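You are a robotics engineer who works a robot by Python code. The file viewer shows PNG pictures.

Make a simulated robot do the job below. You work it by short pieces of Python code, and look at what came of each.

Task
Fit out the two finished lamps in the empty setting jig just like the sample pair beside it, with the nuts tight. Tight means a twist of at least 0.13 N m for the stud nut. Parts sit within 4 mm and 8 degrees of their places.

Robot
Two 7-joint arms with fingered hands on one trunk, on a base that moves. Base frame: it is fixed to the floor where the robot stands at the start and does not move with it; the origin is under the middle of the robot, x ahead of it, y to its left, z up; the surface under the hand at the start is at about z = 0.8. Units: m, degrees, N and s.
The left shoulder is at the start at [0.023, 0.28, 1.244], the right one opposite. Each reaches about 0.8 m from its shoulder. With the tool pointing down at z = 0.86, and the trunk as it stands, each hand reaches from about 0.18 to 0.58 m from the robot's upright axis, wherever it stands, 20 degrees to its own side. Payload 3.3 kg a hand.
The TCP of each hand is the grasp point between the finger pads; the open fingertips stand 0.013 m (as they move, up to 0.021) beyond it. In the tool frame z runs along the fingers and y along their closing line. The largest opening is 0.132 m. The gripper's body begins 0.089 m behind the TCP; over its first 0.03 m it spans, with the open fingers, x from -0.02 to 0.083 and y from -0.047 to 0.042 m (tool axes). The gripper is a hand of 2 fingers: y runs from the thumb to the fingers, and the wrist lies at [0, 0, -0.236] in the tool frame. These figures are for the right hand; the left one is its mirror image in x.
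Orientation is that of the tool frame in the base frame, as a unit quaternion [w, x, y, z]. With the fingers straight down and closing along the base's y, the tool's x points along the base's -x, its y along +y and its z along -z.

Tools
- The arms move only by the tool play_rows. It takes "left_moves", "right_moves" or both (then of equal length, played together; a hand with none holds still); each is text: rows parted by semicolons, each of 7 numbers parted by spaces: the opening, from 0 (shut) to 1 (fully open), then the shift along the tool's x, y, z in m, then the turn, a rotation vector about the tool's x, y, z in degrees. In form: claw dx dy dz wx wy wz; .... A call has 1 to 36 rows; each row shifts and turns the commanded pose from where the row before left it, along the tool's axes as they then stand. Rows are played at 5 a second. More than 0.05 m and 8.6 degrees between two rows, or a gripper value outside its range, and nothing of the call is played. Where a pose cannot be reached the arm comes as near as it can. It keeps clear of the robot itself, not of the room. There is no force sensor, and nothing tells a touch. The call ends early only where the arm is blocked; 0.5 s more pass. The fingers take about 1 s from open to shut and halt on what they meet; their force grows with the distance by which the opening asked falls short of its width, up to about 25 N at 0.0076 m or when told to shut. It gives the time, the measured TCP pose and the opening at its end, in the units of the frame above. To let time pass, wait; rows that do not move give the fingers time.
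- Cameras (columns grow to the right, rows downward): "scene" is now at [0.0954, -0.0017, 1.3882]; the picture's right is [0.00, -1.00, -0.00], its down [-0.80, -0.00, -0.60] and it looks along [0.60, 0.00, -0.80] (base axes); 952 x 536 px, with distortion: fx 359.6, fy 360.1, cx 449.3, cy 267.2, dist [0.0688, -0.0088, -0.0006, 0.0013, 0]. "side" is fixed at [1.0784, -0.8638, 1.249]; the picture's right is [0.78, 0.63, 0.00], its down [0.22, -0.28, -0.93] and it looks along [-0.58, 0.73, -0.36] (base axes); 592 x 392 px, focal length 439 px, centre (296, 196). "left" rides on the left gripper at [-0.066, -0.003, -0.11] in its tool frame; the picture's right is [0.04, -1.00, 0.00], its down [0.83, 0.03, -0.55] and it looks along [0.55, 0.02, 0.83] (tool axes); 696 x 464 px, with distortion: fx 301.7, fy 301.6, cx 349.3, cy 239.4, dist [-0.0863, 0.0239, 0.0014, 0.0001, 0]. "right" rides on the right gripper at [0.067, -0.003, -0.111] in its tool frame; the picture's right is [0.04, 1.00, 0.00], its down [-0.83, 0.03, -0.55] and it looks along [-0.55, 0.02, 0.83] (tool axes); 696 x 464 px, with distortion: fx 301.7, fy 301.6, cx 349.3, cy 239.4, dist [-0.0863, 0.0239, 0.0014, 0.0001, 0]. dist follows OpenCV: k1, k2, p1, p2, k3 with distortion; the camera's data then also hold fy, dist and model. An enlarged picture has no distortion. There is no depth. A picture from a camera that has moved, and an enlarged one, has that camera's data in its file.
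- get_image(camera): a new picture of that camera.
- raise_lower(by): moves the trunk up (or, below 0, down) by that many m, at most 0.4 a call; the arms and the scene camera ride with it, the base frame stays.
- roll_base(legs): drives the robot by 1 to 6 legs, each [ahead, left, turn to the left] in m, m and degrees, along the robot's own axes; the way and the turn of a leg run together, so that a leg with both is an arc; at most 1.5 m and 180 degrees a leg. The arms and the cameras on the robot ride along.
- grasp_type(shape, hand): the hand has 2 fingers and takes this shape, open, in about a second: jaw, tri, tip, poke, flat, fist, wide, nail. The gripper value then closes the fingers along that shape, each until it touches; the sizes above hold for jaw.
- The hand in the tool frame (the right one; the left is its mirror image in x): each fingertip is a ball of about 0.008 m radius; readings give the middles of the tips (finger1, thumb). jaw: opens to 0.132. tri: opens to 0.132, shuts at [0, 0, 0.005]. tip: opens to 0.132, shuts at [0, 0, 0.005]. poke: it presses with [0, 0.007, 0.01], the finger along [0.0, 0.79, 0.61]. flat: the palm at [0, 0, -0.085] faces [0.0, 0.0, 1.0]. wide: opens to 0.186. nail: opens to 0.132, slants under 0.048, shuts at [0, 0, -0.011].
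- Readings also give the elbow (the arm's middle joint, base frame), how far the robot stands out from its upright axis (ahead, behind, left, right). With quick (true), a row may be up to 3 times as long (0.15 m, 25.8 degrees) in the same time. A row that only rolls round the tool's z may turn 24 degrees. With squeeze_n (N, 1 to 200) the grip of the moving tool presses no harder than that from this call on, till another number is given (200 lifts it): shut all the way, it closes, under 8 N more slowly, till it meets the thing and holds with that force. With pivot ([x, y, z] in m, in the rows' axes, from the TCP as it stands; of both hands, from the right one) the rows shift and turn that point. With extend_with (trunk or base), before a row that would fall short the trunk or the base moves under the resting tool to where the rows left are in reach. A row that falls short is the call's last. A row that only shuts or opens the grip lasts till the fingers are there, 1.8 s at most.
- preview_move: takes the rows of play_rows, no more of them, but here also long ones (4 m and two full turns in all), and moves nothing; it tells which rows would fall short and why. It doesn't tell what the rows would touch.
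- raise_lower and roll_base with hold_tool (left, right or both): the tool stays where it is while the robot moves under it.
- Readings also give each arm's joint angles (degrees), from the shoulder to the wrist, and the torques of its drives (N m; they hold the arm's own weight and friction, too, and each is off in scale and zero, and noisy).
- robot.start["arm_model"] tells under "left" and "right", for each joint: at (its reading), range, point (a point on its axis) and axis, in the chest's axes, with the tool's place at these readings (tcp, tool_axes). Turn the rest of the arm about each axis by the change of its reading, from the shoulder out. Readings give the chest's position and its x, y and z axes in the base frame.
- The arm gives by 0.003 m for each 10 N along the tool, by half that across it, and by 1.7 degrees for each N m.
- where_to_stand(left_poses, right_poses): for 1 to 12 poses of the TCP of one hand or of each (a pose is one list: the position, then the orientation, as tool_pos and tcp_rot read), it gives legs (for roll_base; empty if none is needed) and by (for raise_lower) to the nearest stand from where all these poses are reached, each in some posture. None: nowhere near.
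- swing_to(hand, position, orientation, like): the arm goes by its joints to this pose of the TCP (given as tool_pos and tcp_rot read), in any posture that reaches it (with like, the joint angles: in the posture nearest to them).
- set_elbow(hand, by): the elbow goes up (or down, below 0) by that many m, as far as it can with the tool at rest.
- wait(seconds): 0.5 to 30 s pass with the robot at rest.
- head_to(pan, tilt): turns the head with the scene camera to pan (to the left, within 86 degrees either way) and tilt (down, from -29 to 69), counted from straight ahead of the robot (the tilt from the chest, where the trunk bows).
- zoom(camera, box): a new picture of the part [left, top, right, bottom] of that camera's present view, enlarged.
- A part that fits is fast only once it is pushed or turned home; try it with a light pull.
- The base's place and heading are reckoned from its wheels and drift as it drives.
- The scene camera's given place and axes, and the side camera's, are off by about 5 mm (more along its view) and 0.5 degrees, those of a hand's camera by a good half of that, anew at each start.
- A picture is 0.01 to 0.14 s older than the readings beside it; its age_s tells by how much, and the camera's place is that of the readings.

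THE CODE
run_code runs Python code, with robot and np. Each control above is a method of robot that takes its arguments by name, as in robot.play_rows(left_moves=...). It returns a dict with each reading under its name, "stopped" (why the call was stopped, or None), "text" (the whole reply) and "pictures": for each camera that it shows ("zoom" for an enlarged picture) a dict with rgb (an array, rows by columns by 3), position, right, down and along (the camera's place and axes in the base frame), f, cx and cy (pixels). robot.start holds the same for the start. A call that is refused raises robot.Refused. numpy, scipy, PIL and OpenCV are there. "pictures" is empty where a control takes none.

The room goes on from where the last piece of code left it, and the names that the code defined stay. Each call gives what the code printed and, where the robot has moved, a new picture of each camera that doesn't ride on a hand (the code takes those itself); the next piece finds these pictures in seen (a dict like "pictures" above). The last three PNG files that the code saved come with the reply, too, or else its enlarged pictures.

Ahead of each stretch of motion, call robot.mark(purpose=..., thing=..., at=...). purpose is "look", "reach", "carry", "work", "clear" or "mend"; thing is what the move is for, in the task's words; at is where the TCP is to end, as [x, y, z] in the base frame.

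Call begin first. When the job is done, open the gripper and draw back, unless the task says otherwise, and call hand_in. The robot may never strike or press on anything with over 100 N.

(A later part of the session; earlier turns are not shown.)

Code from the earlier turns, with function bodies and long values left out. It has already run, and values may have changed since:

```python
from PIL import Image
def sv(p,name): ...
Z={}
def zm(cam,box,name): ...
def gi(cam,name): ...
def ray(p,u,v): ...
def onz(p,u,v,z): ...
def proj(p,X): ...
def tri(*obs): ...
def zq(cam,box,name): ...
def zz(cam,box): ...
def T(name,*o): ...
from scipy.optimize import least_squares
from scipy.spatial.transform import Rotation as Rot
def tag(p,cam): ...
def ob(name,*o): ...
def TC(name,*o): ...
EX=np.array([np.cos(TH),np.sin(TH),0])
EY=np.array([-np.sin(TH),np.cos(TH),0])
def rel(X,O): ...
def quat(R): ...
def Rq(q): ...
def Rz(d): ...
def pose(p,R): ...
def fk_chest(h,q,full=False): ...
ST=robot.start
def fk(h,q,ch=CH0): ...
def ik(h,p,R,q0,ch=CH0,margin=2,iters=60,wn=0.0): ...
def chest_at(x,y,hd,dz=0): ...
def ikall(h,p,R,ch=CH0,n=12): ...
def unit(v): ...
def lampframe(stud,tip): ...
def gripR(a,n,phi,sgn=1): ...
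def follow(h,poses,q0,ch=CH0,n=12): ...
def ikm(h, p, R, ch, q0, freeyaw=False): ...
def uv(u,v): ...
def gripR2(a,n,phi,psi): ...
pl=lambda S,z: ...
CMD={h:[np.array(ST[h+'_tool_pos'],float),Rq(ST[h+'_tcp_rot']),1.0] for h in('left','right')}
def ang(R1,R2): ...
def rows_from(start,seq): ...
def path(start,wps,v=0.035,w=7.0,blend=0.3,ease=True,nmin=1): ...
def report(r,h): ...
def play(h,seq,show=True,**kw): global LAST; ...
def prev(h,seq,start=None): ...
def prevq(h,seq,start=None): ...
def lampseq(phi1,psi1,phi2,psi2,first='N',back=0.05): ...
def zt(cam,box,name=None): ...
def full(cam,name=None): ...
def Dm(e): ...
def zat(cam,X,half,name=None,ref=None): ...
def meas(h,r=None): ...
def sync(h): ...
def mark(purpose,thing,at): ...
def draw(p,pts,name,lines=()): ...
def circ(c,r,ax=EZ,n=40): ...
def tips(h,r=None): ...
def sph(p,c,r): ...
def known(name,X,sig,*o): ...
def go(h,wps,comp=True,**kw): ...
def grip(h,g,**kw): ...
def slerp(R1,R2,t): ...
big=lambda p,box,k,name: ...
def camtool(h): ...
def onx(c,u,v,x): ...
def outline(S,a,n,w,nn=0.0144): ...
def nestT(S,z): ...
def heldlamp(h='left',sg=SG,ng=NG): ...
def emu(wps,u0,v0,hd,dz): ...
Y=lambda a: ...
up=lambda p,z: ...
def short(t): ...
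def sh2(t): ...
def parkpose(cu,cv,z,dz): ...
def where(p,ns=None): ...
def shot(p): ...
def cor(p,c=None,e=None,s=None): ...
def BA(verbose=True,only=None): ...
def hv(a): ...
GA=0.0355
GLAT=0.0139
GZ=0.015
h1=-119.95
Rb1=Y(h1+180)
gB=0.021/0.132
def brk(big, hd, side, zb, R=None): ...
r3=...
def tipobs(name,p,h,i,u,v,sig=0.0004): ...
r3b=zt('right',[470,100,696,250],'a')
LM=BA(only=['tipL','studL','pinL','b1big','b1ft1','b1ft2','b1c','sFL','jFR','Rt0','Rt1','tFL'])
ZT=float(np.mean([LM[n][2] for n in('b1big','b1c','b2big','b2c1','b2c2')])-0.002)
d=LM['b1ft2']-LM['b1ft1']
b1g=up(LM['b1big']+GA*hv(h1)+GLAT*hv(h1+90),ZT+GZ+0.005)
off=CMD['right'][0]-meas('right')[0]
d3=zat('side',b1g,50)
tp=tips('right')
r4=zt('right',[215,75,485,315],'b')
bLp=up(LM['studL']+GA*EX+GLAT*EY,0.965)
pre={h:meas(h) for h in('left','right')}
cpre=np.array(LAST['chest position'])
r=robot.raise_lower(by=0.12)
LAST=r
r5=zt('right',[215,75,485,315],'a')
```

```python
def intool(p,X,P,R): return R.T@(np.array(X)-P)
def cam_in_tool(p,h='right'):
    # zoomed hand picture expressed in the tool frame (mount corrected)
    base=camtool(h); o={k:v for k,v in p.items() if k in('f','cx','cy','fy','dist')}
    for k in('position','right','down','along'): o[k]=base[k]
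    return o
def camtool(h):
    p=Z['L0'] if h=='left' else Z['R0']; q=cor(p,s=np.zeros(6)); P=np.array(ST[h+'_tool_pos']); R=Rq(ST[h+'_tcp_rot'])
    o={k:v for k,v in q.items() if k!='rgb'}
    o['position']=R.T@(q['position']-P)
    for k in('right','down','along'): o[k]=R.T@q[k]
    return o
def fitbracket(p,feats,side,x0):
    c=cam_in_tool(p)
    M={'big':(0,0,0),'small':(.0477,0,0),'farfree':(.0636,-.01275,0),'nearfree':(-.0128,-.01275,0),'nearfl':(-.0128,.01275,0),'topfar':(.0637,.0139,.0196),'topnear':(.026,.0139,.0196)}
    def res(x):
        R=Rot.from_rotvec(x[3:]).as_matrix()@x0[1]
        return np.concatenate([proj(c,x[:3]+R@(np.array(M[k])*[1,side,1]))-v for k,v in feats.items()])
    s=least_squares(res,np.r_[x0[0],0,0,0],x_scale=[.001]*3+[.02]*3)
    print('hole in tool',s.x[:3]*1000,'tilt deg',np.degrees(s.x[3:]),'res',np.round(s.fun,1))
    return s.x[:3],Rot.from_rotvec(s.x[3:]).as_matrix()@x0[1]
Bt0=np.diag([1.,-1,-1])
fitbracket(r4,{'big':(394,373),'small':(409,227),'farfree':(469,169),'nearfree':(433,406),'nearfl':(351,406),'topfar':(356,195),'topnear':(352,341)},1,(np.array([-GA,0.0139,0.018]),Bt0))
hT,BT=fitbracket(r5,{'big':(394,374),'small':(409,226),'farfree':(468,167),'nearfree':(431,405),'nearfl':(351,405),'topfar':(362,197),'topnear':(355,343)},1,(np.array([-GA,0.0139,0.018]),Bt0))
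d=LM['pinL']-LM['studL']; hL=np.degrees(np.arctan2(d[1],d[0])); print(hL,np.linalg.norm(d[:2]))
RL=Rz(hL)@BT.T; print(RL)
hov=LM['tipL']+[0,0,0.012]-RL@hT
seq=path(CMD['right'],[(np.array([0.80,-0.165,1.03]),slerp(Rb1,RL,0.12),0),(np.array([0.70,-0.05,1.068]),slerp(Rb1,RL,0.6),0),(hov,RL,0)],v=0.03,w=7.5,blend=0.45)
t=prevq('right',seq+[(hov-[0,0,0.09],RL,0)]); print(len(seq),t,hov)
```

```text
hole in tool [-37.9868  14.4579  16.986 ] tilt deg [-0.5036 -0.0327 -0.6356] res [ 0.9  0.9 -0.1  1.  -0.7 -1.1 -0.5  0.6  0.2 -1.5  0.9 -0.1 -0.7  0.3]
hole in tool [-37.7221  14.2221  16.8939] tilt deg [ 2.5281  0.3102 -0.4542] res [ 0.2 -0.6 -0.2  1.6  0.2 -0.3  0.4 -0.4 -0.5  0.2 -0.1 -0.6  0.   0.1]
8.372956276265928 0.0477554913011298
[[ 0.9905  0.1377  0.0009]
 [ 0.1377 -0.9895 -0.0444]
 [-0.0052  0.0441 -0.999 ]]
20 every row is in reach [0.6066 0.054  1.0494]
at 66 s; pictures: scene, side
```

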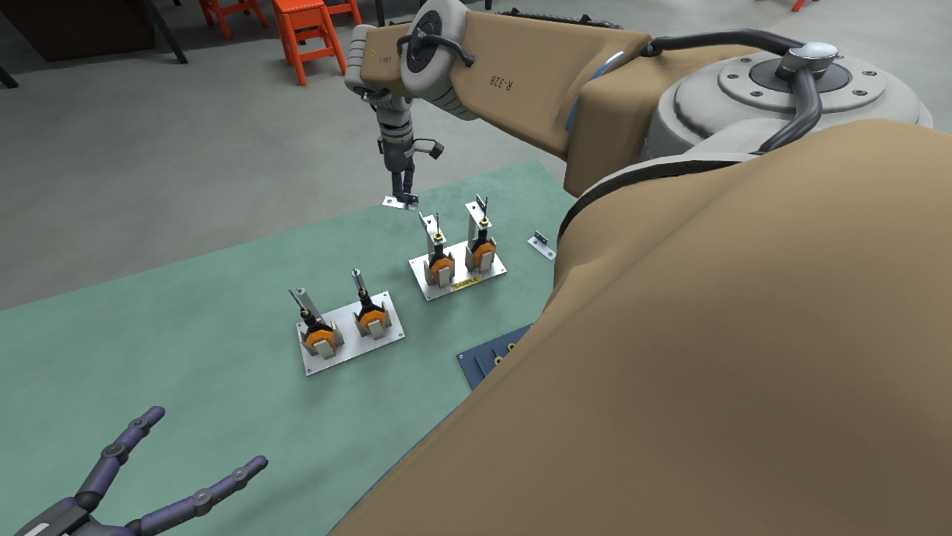

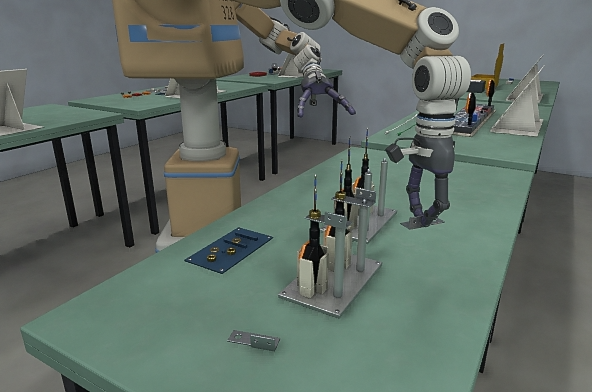

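```python
r=play('right',seq)
def holeW(): P,R=meas('right'); return P+R@hT
def look3(X,pts,lines,hl=60,hs=60,hd=50):
    a=zat('left',X,hl); b=zat('scene',X,hs); c=zat('side',X,hd)
    draw(a,pts,'a',lines); draw(b,pts,'b',lines); draw(c,pts,'c',lines); return a,b,c
H=holeW(); print(H,(H-LM['tipL'])*1000)
la,sa,da=look3(LM['tipL']+[0.01,0,0.0],[LM['tipL'],H],[circ(H,0.0058)],hl=60,hs=60)
```

```text
right t 70.8 stopped None pos [0.608  0.0523 1.0518] err mm [ 1.4 -1.7  2.4] rot err [0.24 0.11 0.03] width 0.0
   q [106.1, 3.4, -129.9, 67.8, -61.1, 29.3, -82.7] tau [15.46, 0.3, 3.16, -2.98, 0.02, 0.09, 0.01] tips [[-0.0001, 0.0074, 0.0045], [0.0002, -0.0052, 0.0041]]
[0.5726 0.0323 1.0357] [ 1.3493 -1.6803 14.431 ]
at 71 s; pictures: scene, side, a.png, b.png, c.png
```

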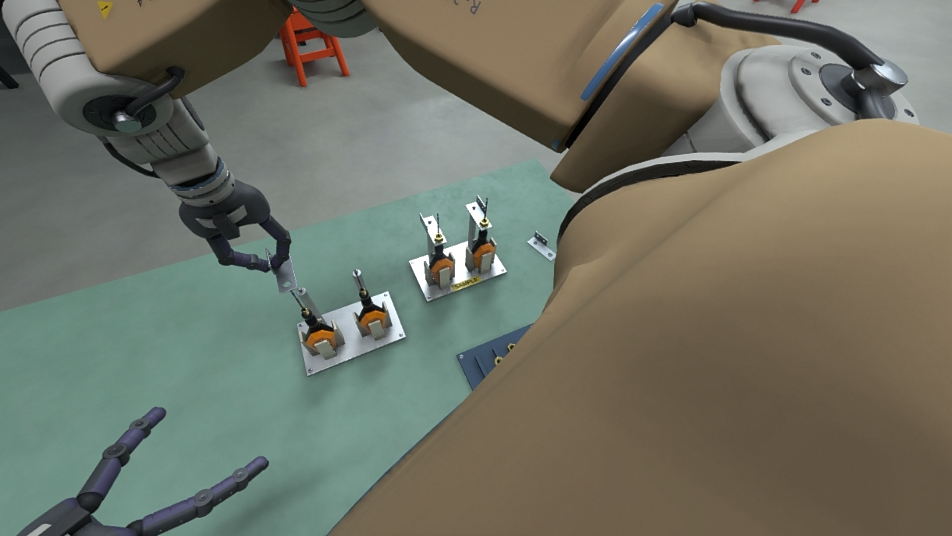

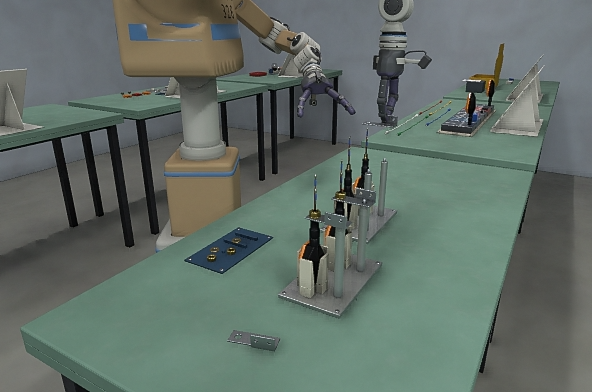

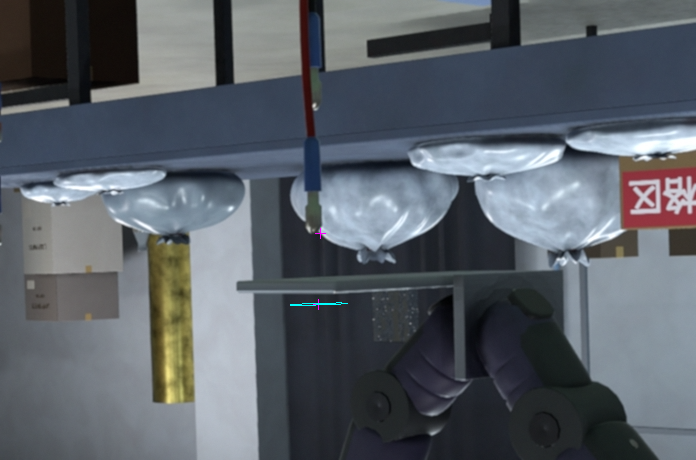

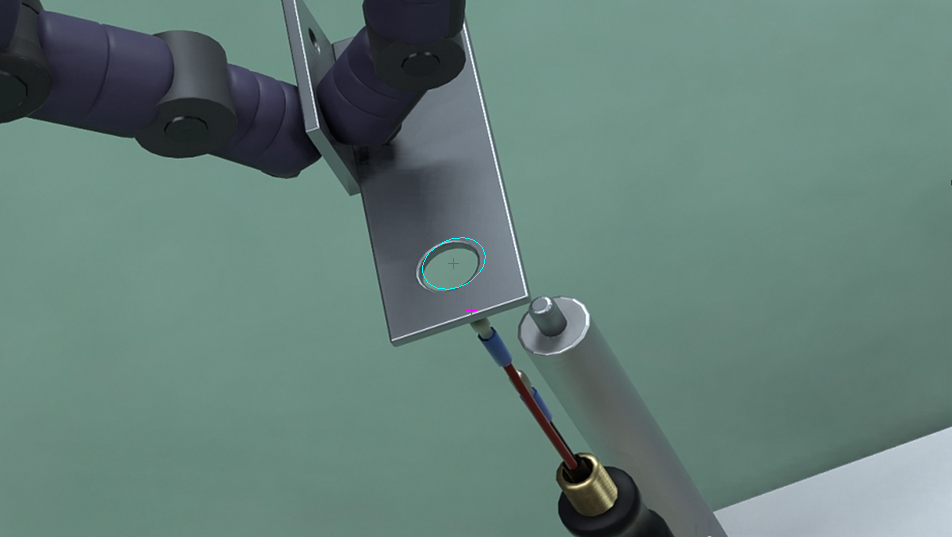

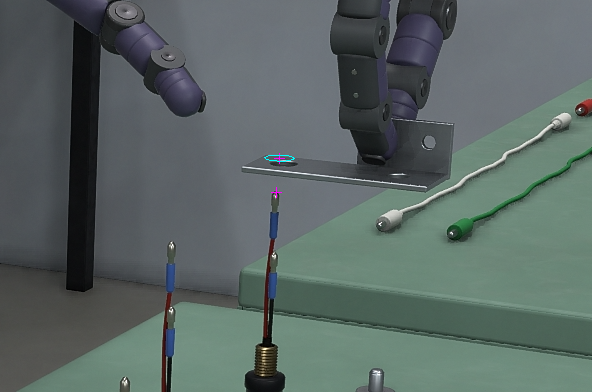

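```python
Hh=TC('hole',(sa,450,266),(da,281,162)); Tt=TC('tip',(la,315,233),(da,276,193)); St=TC('stud',(sa,580,469),(da,266,346))
print((Hh-LM['tipL'])*1000,(St-LM['studL'])*1000)
r6=zt('right',[215,75,485,315],'a'); where(r6)
lb=zat('left',LM['studL']+[0.015,0,0.03],85,'b'); where(lb)
```

```text
hole [0.573  0.0334 1.0342] [0.2 0.2]
tip [0.5718 0.0324 1.0213] [0.1 0.1]
stud [0.5706 0.0338 0.957 ] [0.1 0.1]
[ 1.797  -0.6036 12.9073] [-0.0617 -0.512   0.5776]
{'tFL': (641, 318), 'tNL': (610, 397), 'pinR': (631, 152), 'pinL': (373, 145), 'jNR': (552, 211), 'jFR': (595, 45), 'tipL': (383, 357), 'tipR': (683, 361), 'studL': (367, 262), 'studR': (600, 267)}
{'sPinL': (49, 234), 'pinR': (194, 178), 'pinL': (413, 133), 'b1ft1': (221, 5), 'b1ft2': (155, 11), 'tipL': (322, 350), 'tipR': (101, 361), 'studL': (315, 126), 'studR': (95, 175)}
at 71 s; pictures: a.png, b.png
```

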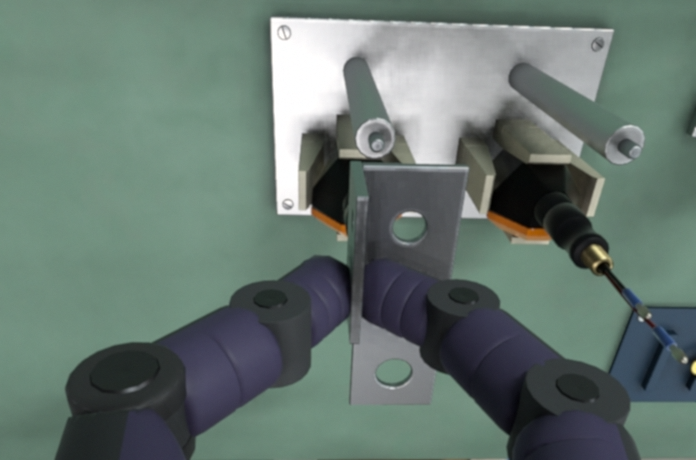

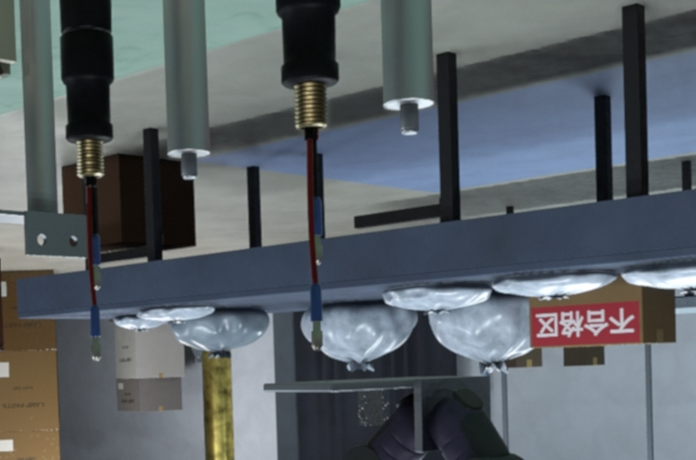

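```python
ob('pinR',(r6,634,152),(lb,190,179)); ob('pinL',(r6,377,145),(lb,410,133)); ob('jFR',(r6,597,44)); ob('tipR',(r6,685,361),(lb,96,362)); ob('studR',(r6,602,267),(lb,91,176)); ob('studL',(lb,311,126),(sa,580,469),(da,266,346)); ob('tipL',(lb,317,351),(da,276,193)); ob('pinL',(sa,542,306),(da,376,371))
LM=BA(only=['tipL','studL','pinL','tipR','studR','pinR'])
Hh=TC('hole',(sa,450,266),(da,281,162))
def move(h,d,dR=None,g=None,**kw):
    P,R,G=CMD[h]; pk={k:kw.pop(k) for k in list(kw) if k in('v','w','blend','ease','nmin')}
    ds=d if isinstance(d,list) else [d]
    return play(h,path(CMD[h],[(P+np.array(x),R if dR is None else dR@R,G if g is None else g) for x in ds],**pk),**kw)
d=LM['studL']+[0,0,0.0055]-Hh; print(d*1000)
r=move('right',[np.array([d[0],d[1],-0.008]),d],v=0.012)
H=holeW(); print(H,(H-LM['studL'])*1000)
la,sa,da=look3(LM['studL']+[0.02,0,0.005],[LM['studL'],H,LM['pinL']],[circ(H,0.0058)],hl=60,hs=50,hd=45)
```

```text
scene [ 0.1434 -2.0175 10.1887] [-0.0573 -0.1526  0.0433]
side [-1.7831  1.9585 -7.415 ] [-0.3557 -0.0817  0.1699]
left [-0.9529  0.8184 -7.203 ] [-0.0566  0.0867 -0.0421]
right [-0.4909 -0.9663 -3.1448] [-0.0096 -0.1461  0.1301]
ep 1 [ 0.2417 -0.258   0.0044] [ 0.0007 -0.0051  0.0067]
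ep 2 [-0.3756  5.5561 -0.093 ] [-0.0012  0.006   0.7322]
shots [('l', [-0.5, -0.2, -0.4]), ('l', [-0.2, 0.2, 0.1]), ('l', [0.3, -0.1, -0.2]), ('l', [-0.2, -0.1, 0.1]), ('l', [0.4, -0.1, 0.2]), ('l', [-0.7, 0.1, 0.1]), ('r', [0.0, -0.2, -0.3]), ('r', [-0.1, -0.8, -0.0]), ('r', [-0.4, 0.1, -0.0]), ('r', [0.0, 0.2, 0.2]), ('s', [0.4, 0.1, -0.0]), ('s', [-0.1, 0.1, -0.0]), ('s', [-0.1, -0.0, -0.1]), ('s', [0.0, 0.0, -0.0]), ('s', [-0.3, -0.2, 0.2])]
tipL [0.5711 0.0337 1.0213] [0.3, 0.1, 0.2, 0.2, 0.1, 0.2, 0.3]
studL [0.5707 0.034  0.9565] [0.3, 0.2, 0.3, 0.5, 0.3, 0.2, 0.3, 0.5]
pinL [0.6178 0.0411 0.9531] [0.5, 0.1, 0.1, 0.6, 0.2, 0.6, 0.3, 0.2, 0.4, 0.2, 0.3, 0.3]
tipR [ 0.5839 -0.065   1.0216] [0.3, 0.1, 0.1, 0.4, 0.2, 0.2, 0.3]
studR [ 0.5839 -0.0646  0.9566] [0.4, 0.1, 0.3, 0.2, 0.4, 0.2, 0.1]
pinR [ 0.6316 -0.0574  0.9534] [0.6, 0.3, 0.4, 0.4, 0.2, 0.0, 0.6, 0.3, 0.1, 0.3]
hole [0.573  0.0333 1.0342] [0.2 0.2]
[ -2.3103   0.7488 -72.17  ]
right t 72.8 stopped None pos [0.6046 0.0546 0.9786] err mm [ 0.3 -0.1  1.4] rot err [-0.1   0.09  0.04] width 0.0
   q [95.1, 1.8, -128.9, 60.2, -59.9, 23.0, -86.0] tau [15.72, -0.01, 3.32, -2.13, 0.01, -0.06, 0.08] tips [[-0.0001, 0.0074, 0.0045], [0.0002, -0.0052, 0.0041]]
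[0.5692 0.0345 0.9626] [-1.4338  0.4988  6.1199]
at 73 s; pictures: scene, side, a.png, b.png, c.png
```

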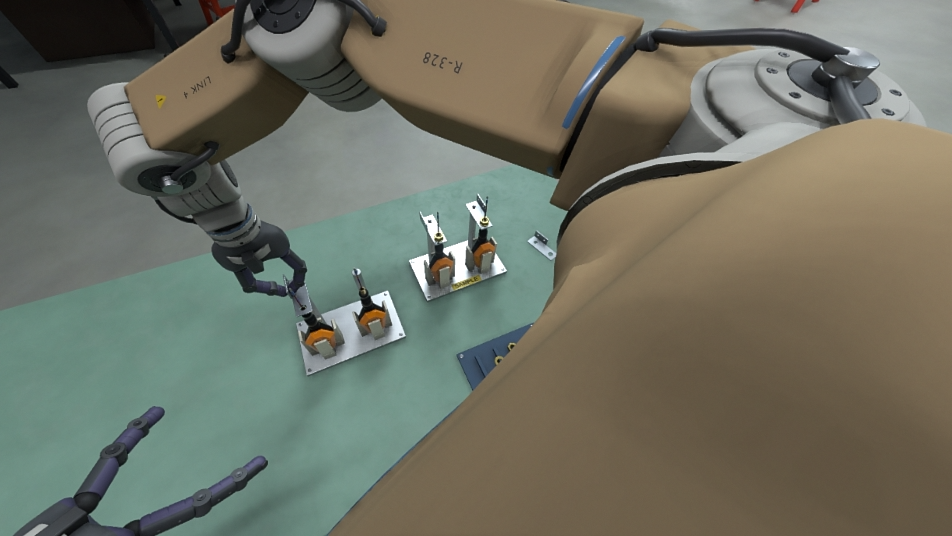

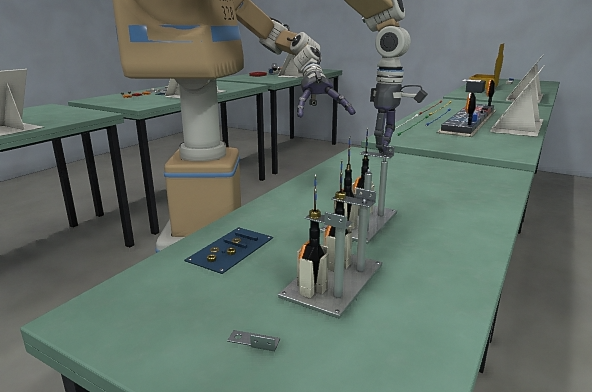

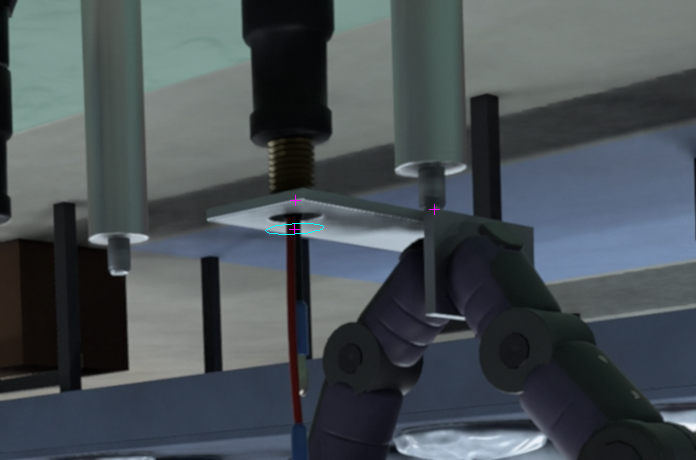

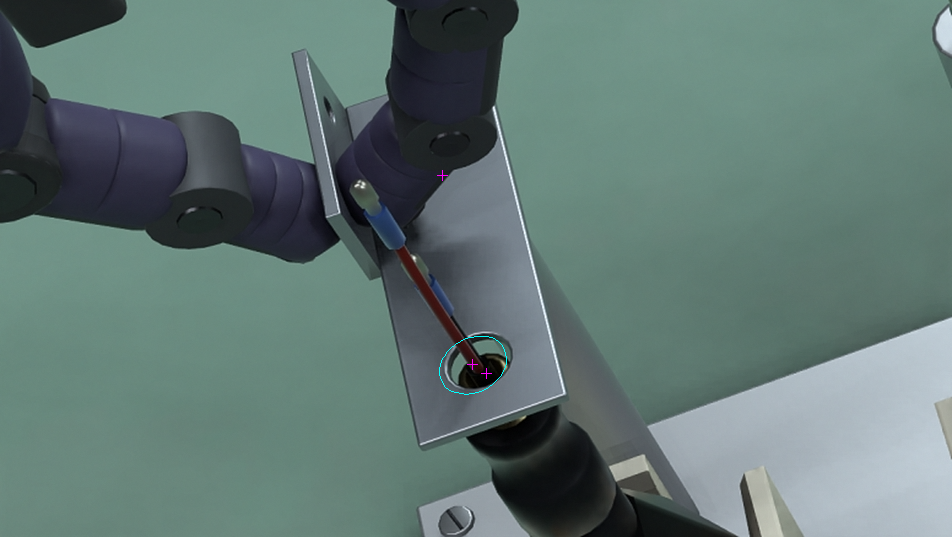

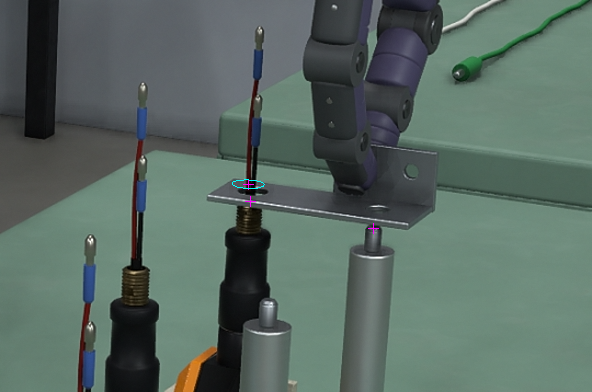

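```python
def reltri(ref,*o):
    # o: (picture,(u,v) of the part,(u,v) of the reference mark); each picture is shifted so that the mark fits
    obs=[]
    for p,a,b in o:
        q=cor(p); e=proj(q,ref)-np.array(b); obs.append((q,a[0]+e[0],a[1]+e[1]))
    X,r=tri(*obs); print('rel mm',(X-ref)*1000,np.round(np.array(r)*1000,2)); return X
Hh=reltri(LM['studL'],(la,(296,218),(292,200)),(sa,(476,361),(484,376)),(da,(253,191),(250,206)))
e=Hh-LM['studL']
r=move('right',[np.array([-e[0],-e[1],-0.002]),np.array([-e[0],-e[1],0.9466-Hh[2]])],v=0.004)
la,sa,da=look3(LM['studL']+[0.02,0,0.0],[LM['studL'],LM['pinL']],[],hl=60,hs=50,hd=45)
```

```text
rel mm [0.4733 0.413  4.613 ] [0.94 0.52 1.06]
right t 74.3 stopped None pos [0.6041 0.0546 0.9623] err mm [ 0.3  0.3 -0.4] rot err [-0.1   0.09  0.04] width 0.0
   q [91.1, 1.7, -125.1, 56.1, -62.8, 19.7, -90.0] tau [15.13, -0.56, 2.83, -2.29, 0.03, 0.01, 0.01] tips [[-0.0001, 0.0074, 0.0045], [0.0002, -0.0052, 0.0041]]
at 74 s; pictures: scene, side, a.png, b.png, c.png
```

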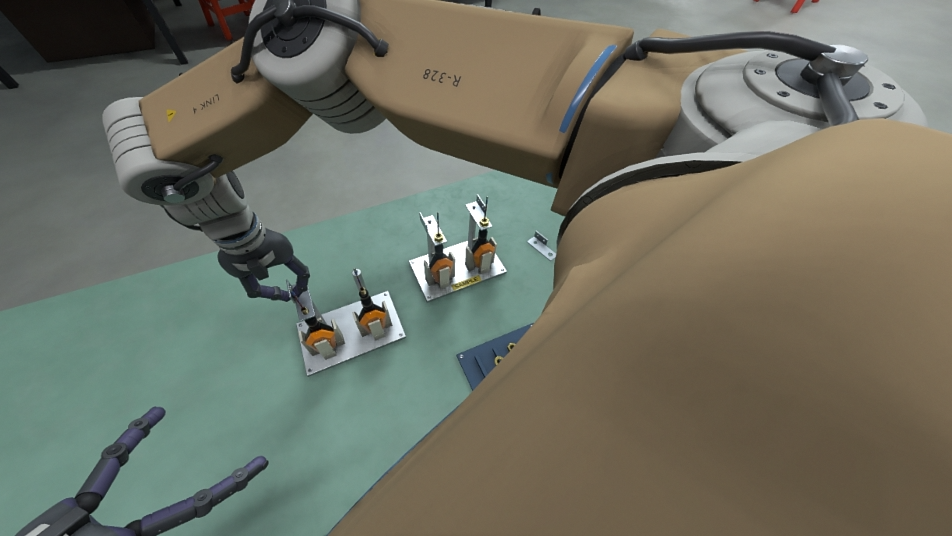

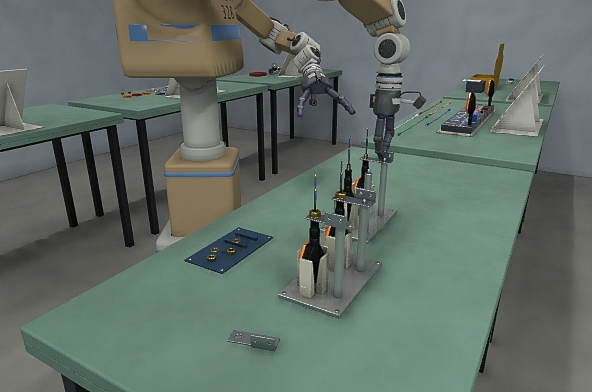

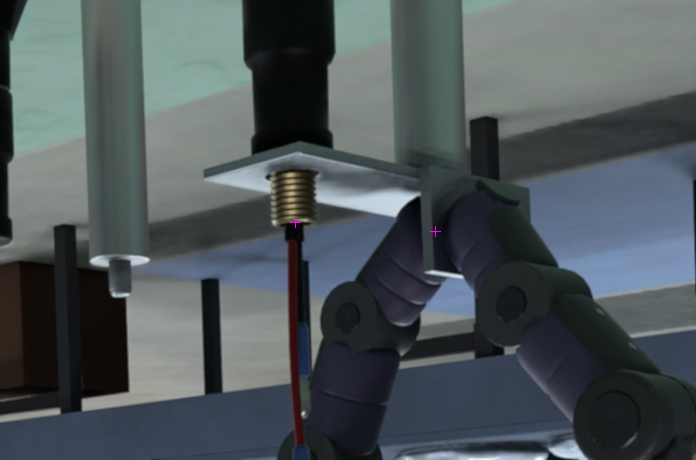

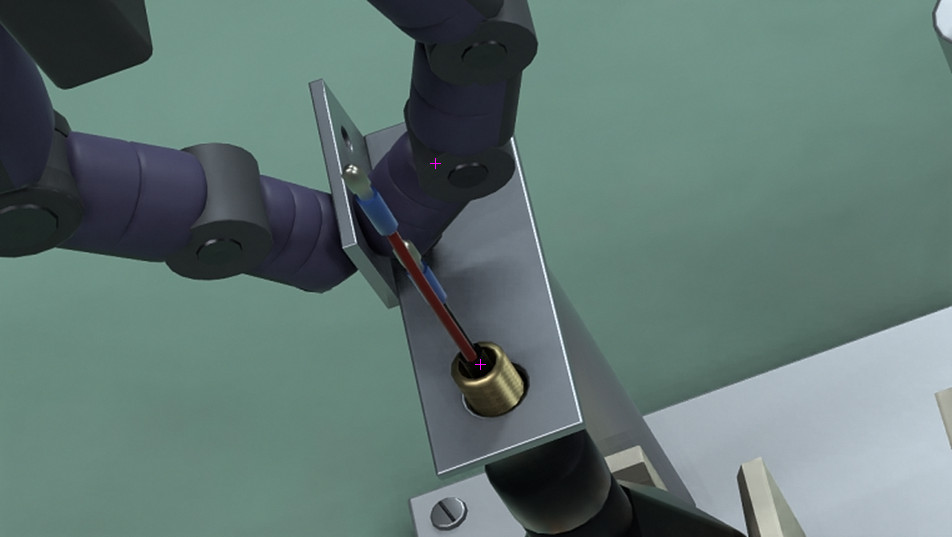

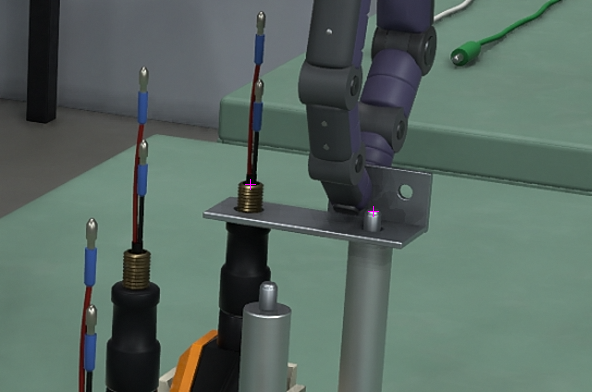

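```python
d=LM['b2c3']-LM['b2c1']; h2=float(np.degrees(np.arctan2(d[1],d[0]))); print(h2)
b2g=up(LM['b2big']+GA*hv(h2)-GLAT*hv(h2+90),ZT+GZ+0.005); Rb2=Y(h2)
P,R,_=CMD['right']
rel_=[(P,R,0.012/0.132)]
wps=[(P+[0,0,0.025],R,0.012/0.132),(up(P,1.06),Y(170),gB),(np.array([0.615,-0.13,1.07]),Y(80),gB),(np.array([0.60,-0.29,1.04]),Y(h2),gB),(np.array([0.615,-0.44,0.915]),Rb2,gB),(b2g+[-0.01,0,0.065],Rb2,gB),(b2g+[0,0,0.04],Rb2,gB)]
seq=path([P,R,0.012/0.132],wps,v=0.036,w=8.0,blend=0.45); print(len(seq))
print(prevq('right',wps+[(b2g-[0,0,.003],Rb2,0)]))
print(prevq('right',seq[:36]))
```

```text
24.383421277373657
32
every row is in reach
every row is in reach
at 74 s; pictures: scene, side
```

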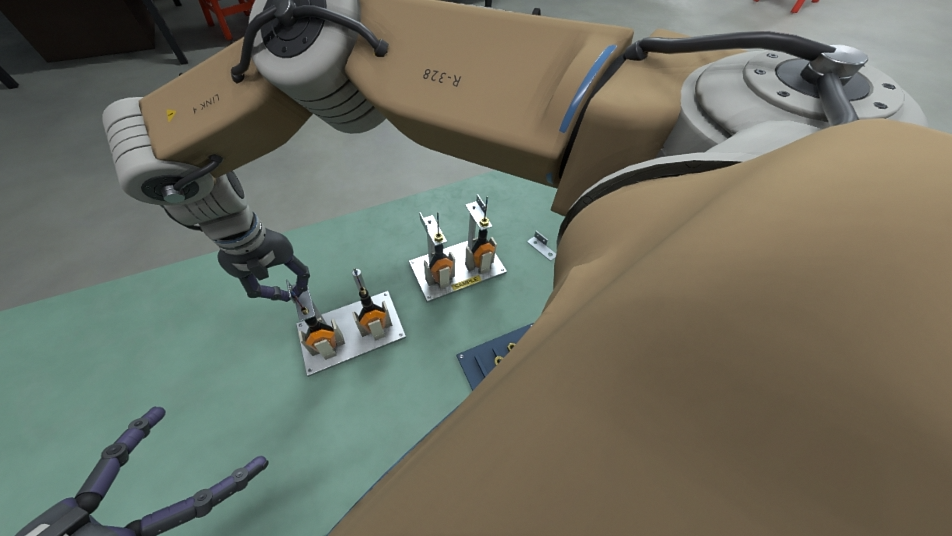

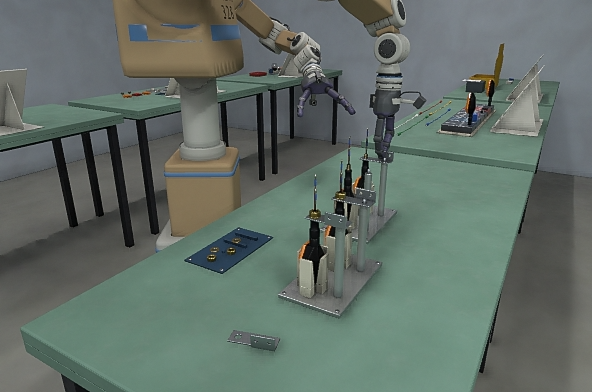

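```python
mark('clear','left bracket',up(P,1.06))
r=play('right',rel_,show=False); print(r['right_width'])
mark('reach','right bracket',b2g)
r=play('right',seq); tp=tips('right')
r3=zt('right',[230,100,470,260]); draw(r3,tp,'a',[sph(r3,t,0.008) for t in tp]+brk(LM['b2big'],h2,-1,ZT))
d3=zat('side',b2g+[0,0,.02],50); draw(d3,tp,'b',[sph(d3,t,0.008) for t in tp]+brk(LM['b2big'],h2,-1,ZT))
sa=zat('scene',LM['studL']+[0.02,-0.04,0],60,'c')
```

```text
0.0124
right t 82.8 stopped None pos [ 0.7023 -0.4952  0.8595] err mm [-1.   0.1  0.5] rot err [-0.2  -0.16 -0.11] width 0.0199
   q [73.9, 79.3, -132.7, 68.4, -32.4, 15.2, 14.2] tau [4.8, 3.23, 2.43, -2.15, -0.06, 0.02, 0.08] tips [[-0.0011, 0.018, 0.005], [0.0005, -0.0189, 0.0052]]
at 83 s; pictures: scene, side, a.png, b.png, c.png
```

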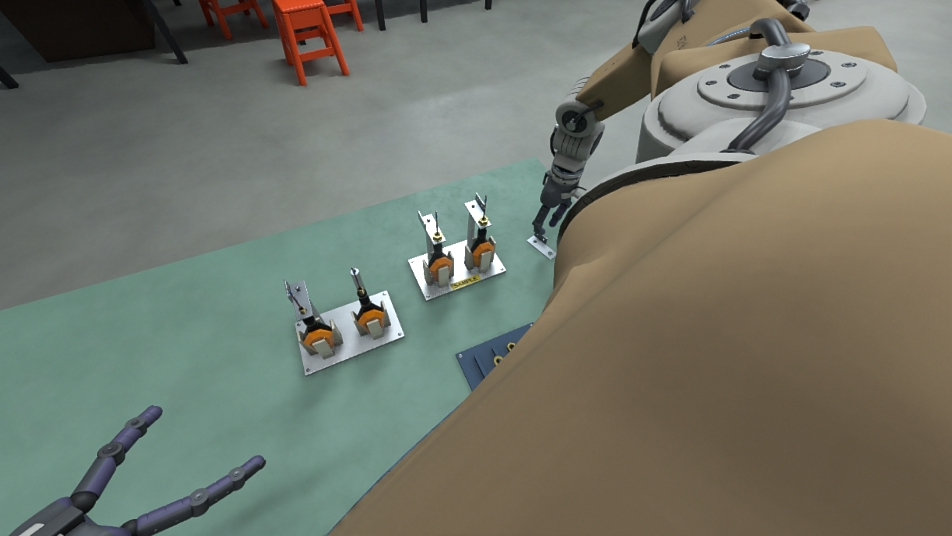

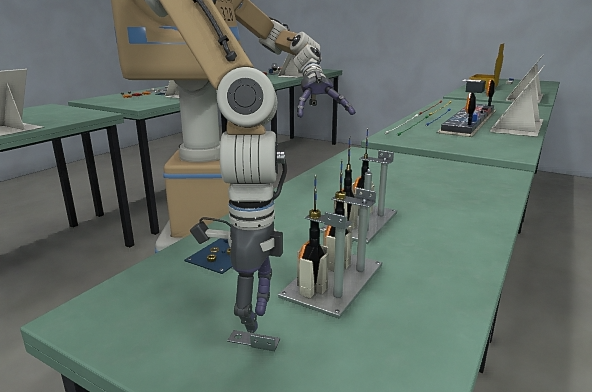

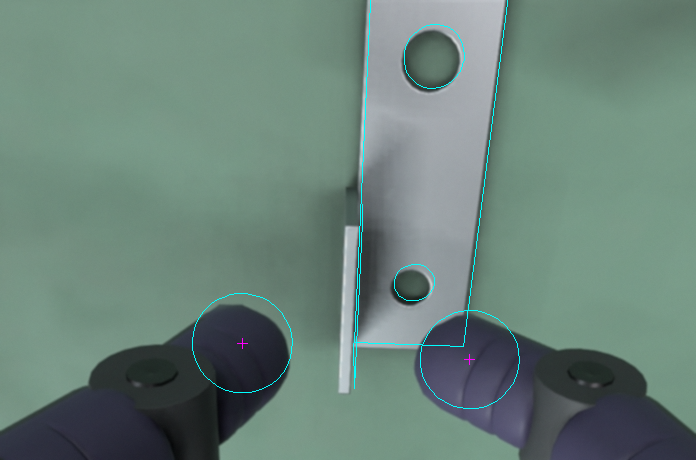

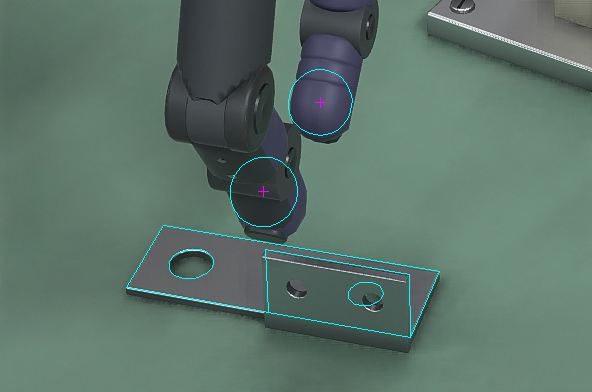

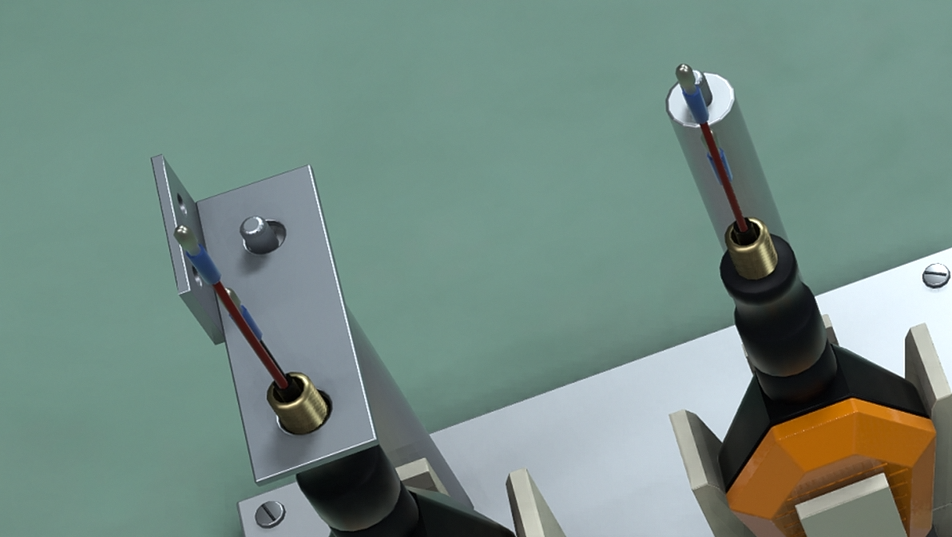

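```python
def rawct(p,P,R): 
    C=np.array([p['right'],p['down'],p['along']]).T
    return R.T@(np.array(p['position'])-P)*1000, np.degrees(Rot.from_matrix(R.T@C).as_rotvec())
print(rawct(Z['R0'],np.array(ST['right_tool_pos']),Rq(ST['right_tcp_rot'])))
print(rawct(r3,np.array(LAST['right_tool_pos']),Rq(LAST['right_tcp_rot'])))
print(rawct(Z['L0'],np.array(ST['left_tool_pos']),Rq(ST['left_tcp_rot'])))
print(rawct(full('left'),np.array(LAST['left_tool_pos']),Rq(LAST['left_tcp_rot'])))
c=cam_in_tool(r3); print([proj(c,t) for t in LAST['right_fingertips']],[proj(cor(r3),t) for t in tips('right')])
print(camtool('right')['position'])
```

```text
(array([  66.2447,   -3.5777, -111.0433]), array([-26.7865, -25.7417,  84.9021]))
(array([  65.5904,   -4.3537, -110.8572]), array([-26.7664, -25.4779,  84.9842]))
(array([ -65.7,   -3.3, -111. ]), array([-26.6204,  25.6173, -84.9387]))
(array([ -66.4747,   -3.5603, -111.4126]), array([-26.6311,  25.5971, -84.9084]))
[array([466.18  , 359.9883]), array([240.0034, 343.3857])] [array([469.4396, 359.7506]), array([242.5162, 343.4066])]
[ 0.0688 -0.0042 -0.1131]
at 83 s; pictures: none, as the robot has not moved
```

```python
CTR=camtool('right'); CTR['position']=np.array([0.0703,-0.0042,-0.1119])
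def cam_in_tool(p,h='right'):
    o={k:v for k,v in p.items() if k in('f','cx','cy','fy','dist')}
    for k in('position','right','down','along'): o[k]=CTR[k]
    return o
RAW=[]
def lograw():
    p=full('right'); RAW.append(rawct(p,np.array(LAST['right_tool_pos']),Rq(LAST['right_tcp_rot']))[0]); return p
lograw()
r=play('right',path(CMD['right'],[(b2g+[0.0005,0,0.0002],Rb2,gB)],v=0.014)); lograw()
r=grip('right',0,squeeze_n=10); lograw()
r4=zt('right',[215,20,485,260],'a'); d4=zat('side',b2g,50,'b'); print(RAW)
```

```text
right t 84.2 stopped None pos [ 0.703  -0.4943  0.8193] err mm [-0.7  1.   0.1] rot err [0.09 0.14 0.11] width 0.0199
   q [58.9, 72.1, -127.4, 58.9, -23.7, 19.5, 18.5] tau [5.59, 6.91, 1.51, -2.16, 0.02, -0.06, 0.05] tips [[-0.0011, 0.018, 0.005], [0.0005, -0.0189, 0.0052]]
right t 85.5 stopped None pos [ 0.7033 -0.4942  0.8194] err mm [-0.4  1.1  0.2] rot err [0.09 0.14 0.11] width 0.0
   q [58.9, 72.1, -127.4, 59.0, -23.7, 19.4, 18.5] tau [5.03, 6.31, 1.53, -2.51, 0.03, 0.05, 0.05] tips [[0.0001, 0.0075, 0.0049], [-0.0006, -0.0069, 0.004]]
[array([  65.5904,   -4.3537, -110.8572]), array([  66.4943,   -5.9339, -111.6118]), array([  66.5858,   -5.8936, -111.6116])]
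at 86 s; pictures: scene, side, a.png, b.png
```

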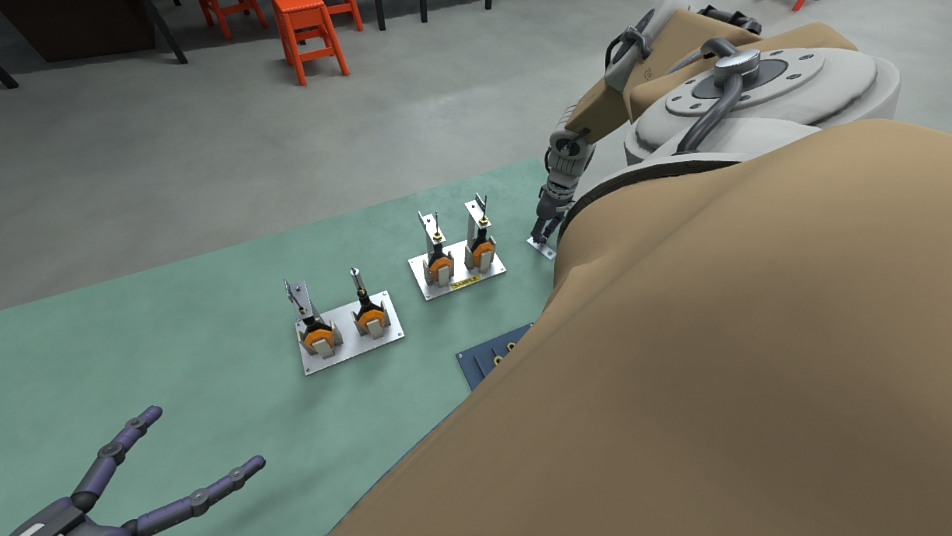

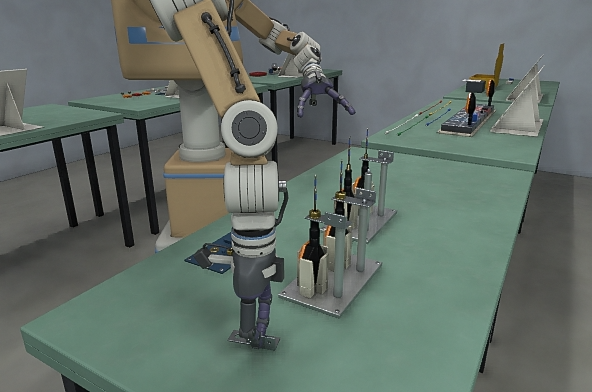

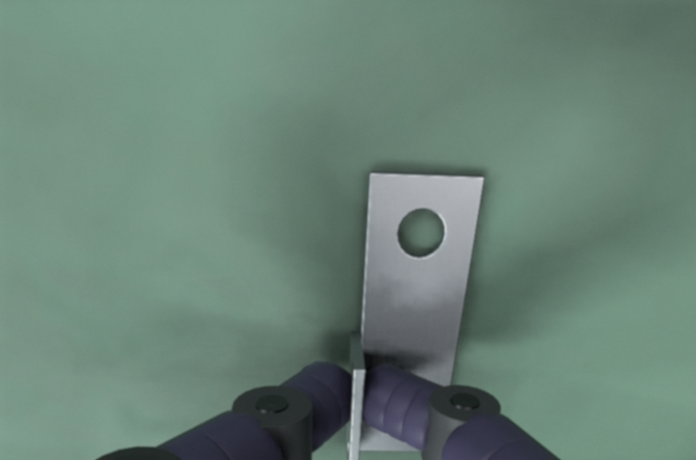

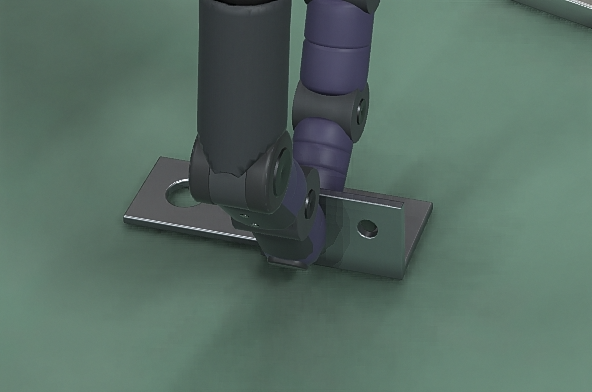

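```python
d=LM['pinR']-LM['studR']; hR=float(np.degrees(np.arctan2(d[1],d[0]))); print(hR)
Bt1=np.diag([-1.,1,-1])
hT=np.array([0.0355,0.0137,0.018]); BT=Rot.from_rotvec([np.radians(2.5),0,0]).as_matrix()@Bt1
RR_=Rz(hR)@BT.T
hov=up(LM['studR'],LM['tipR'][2]+0.012)-RR_@hT
mark('carry','right bracket',up(hov,0.965))
P=CMD['right'][0].copy()
seq=path(CMD['right'],[(P+[0,0,0.045],Rb2,0),(np.array([0.615,-0.44,0.92]),Rb2,0),(np.array([0.60,-0.29,1.045]),slerp(Rb2,RR_,0.5),0),(hov+[0,-0.06,0.008],RR_,0),(hov,RR_,0)],v=0.032,w=7.5,blend=0.45)
t=prevq('right',seq+[(hov-[0,0,0.09],RR_,0)]); print(len(seq),t,hov)
if t.startswith('every'):
    r=play('right',seq); lograw()
    r5=zt('right',[215,50,485,290],'a')
    H=holeW(); print((H-LM['tipR'])*1000)
    sa=zat('scene',LM['tipR']+[0.01,0,0],50); draw(sa,[LM['tipR'],H,LM['studR']],'b',[circ(H,0.0058)])
    da=zat('side',LM['tipR']+[0.01,0,-0.02],50); draw(da,[LM['tipR'],H,LM['studR']],'c',[circ(H,0.0058)])
```

```text
8.606182780250139
20 every row is in reach [ 0.6212 -0.0736  1.051 ]
right t 90.6 stopped None pos [ 0.6212 -0.0727  1.0501] err mm [ 0.   1.  -0.9] rot err [0.02 0.06 0.05] width 0.0
   q [105.1, 37.9, -113.9, 102.0, -70.7, 8.1, 94.2] tau [12.72, -0.73, 4.92, -1.18, 0.15, -0.04, 0.0] tips [[0.0001, 0.0075, 0.0049], [0.0005, -0.0048, 0.0037]]
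[-0.0305  1.2612 11.1528]
at 91 s; pictures: scene, side, a.png, b.png, c.png
```

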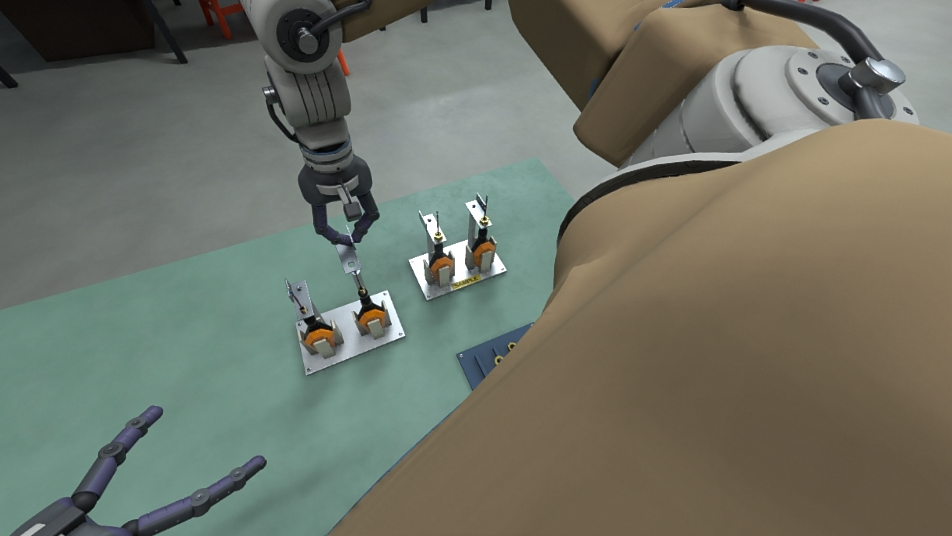

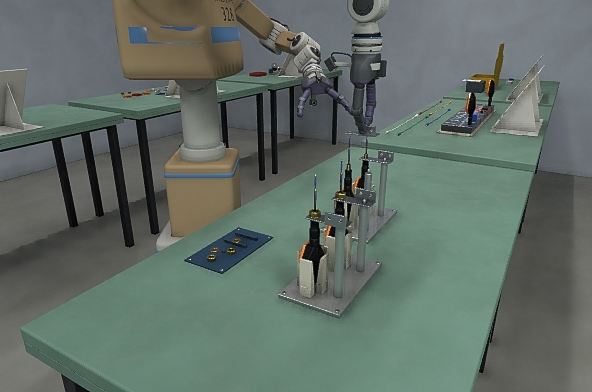

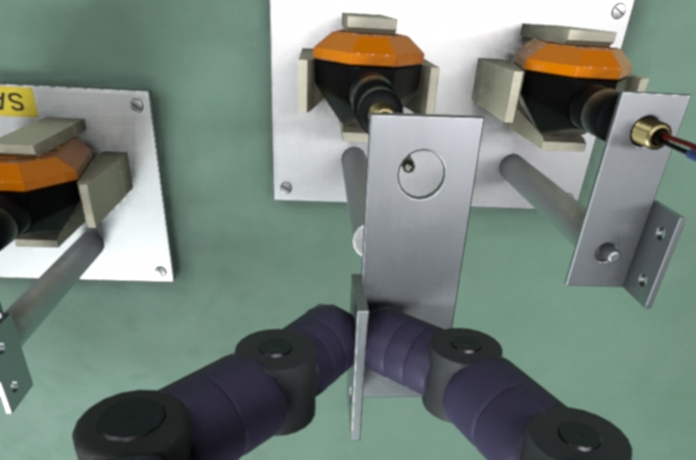

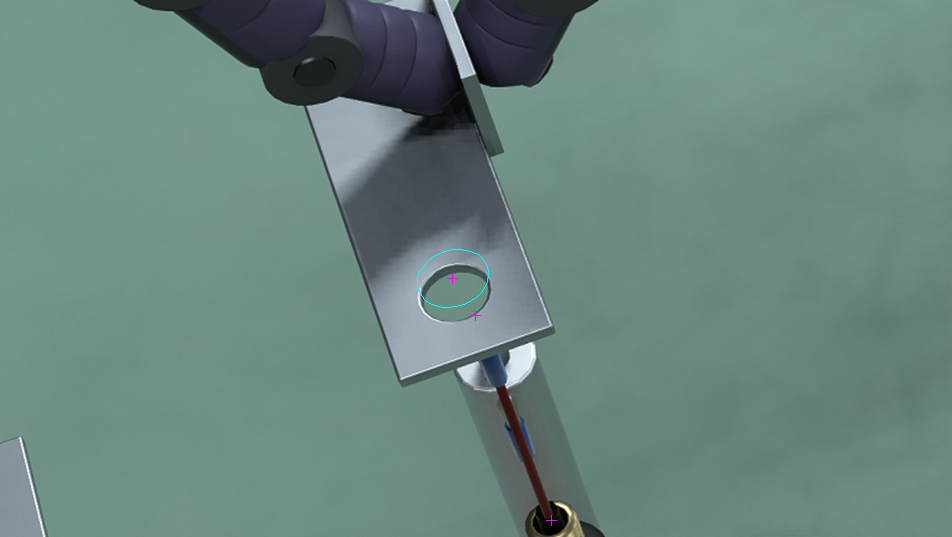

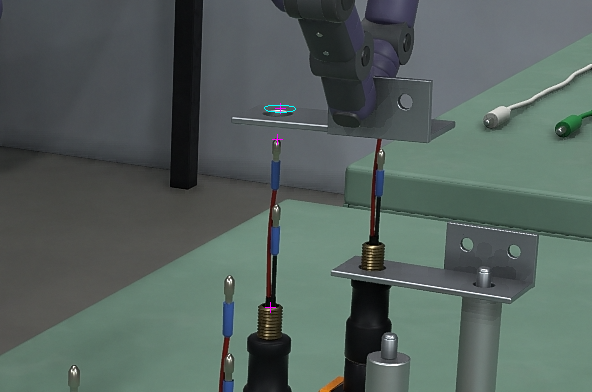

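```python
hT,BT=fitbracket(r5,{'big':(421.5,173.5),'farfree':(449,397),'nearfree':(483,117),'nearfl':(370,115),'topfar':(356,439),'topnear':(362,309)},-1,(np.array([GA,0.0139,0.018]),Bt1))
hT,BT=fitbracket(r5,{'big':(421.5,173.5),'nearfree':(483,117),'nearfl':(370,115),'topfar':(356,439),'topnear':(362,309)},-1,(np.array([GA,0.0139,0.018]),Bt1))
Hh=reltri(LM['studR'],(sa,(455,293),(549,521)),(da,(278,112),(271,307)))
Hh2=reltri(LM['tipR'],(r5,(421.5,173.5),(408,165)),(da,(278,112),(277,140)))
P,R=meas('right'); print('bracket axes',R@BT)
```

```text
hole in tool [35.8981 14.7747 21.9008] tilt deg [-0.9098 -2.7581 -1.5885] res [ 0.4  1.  -1.2  0.9  0.4 -0.7 -0.3 -0.2  1.7 -0.8 -0.9 -0. ]
hole in tool [35.864  14.6565 21.9828] tilt deg [ 0.9882 -2.9978 -0.7142] res [-0.2  1.1 -0.  -0.   0.1 -0.8  0.3 -0.1 -0.2 -0.1]
rel mm [-1.3843  0.9256 74.4106] [0.29 0.29]
rel mm [-0.8736  1.5145 10.1317] [0.12 0.12]
bracket axes [[ 0.9857 -0.1622 -0.0467]
 [ 0.1607  0.9864 -0.0346]
 [ 0.0516  0.0266  0.9983]]
at 91 s; pictures: none, as the robot has not moved
```

```python
d=np.array([0.0011,-0.0011,-0.0698])
r=move('right',[np.array([d[0],d[1],-0.008]),d],v=0.012); lograw()
ra=zt('right',[320,70,440,150],'a'); sa=zat('scene',LM['studR']+[0.01,0,0],45,'b'); da=zat('side',LM['studR']+[0.02,0,0.005],45,'c')
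for p in(ra,sa,da): where(p,['studR','pinR'])
```

```text
right t 92.7 stopped None pos [ 0.6222 -0.0748  0.9806] err mm [-0.1 -0.  -0.6] rot err [-0.08 -0.06  0.04] width 0.0
   q [96.4, 36.3, -118.0, 97.3, -62.8, 1.8, 91.1] tau [14.02, -0.06, 5.15, -0.31, 0.09, 0.01, 0.06] tips [[0.0001, 0.0075, 0.0049], [0.0005, -0.0048, 0.0037]]
{'studR': (398, 353)}
{'studR': (485, 320), 'pinR': (410, 109)}
{'studR': (248, 198), 'pinR': (381, 229)}
at 93 s; pictures: scene, side, a.png, b.png, c.png
```

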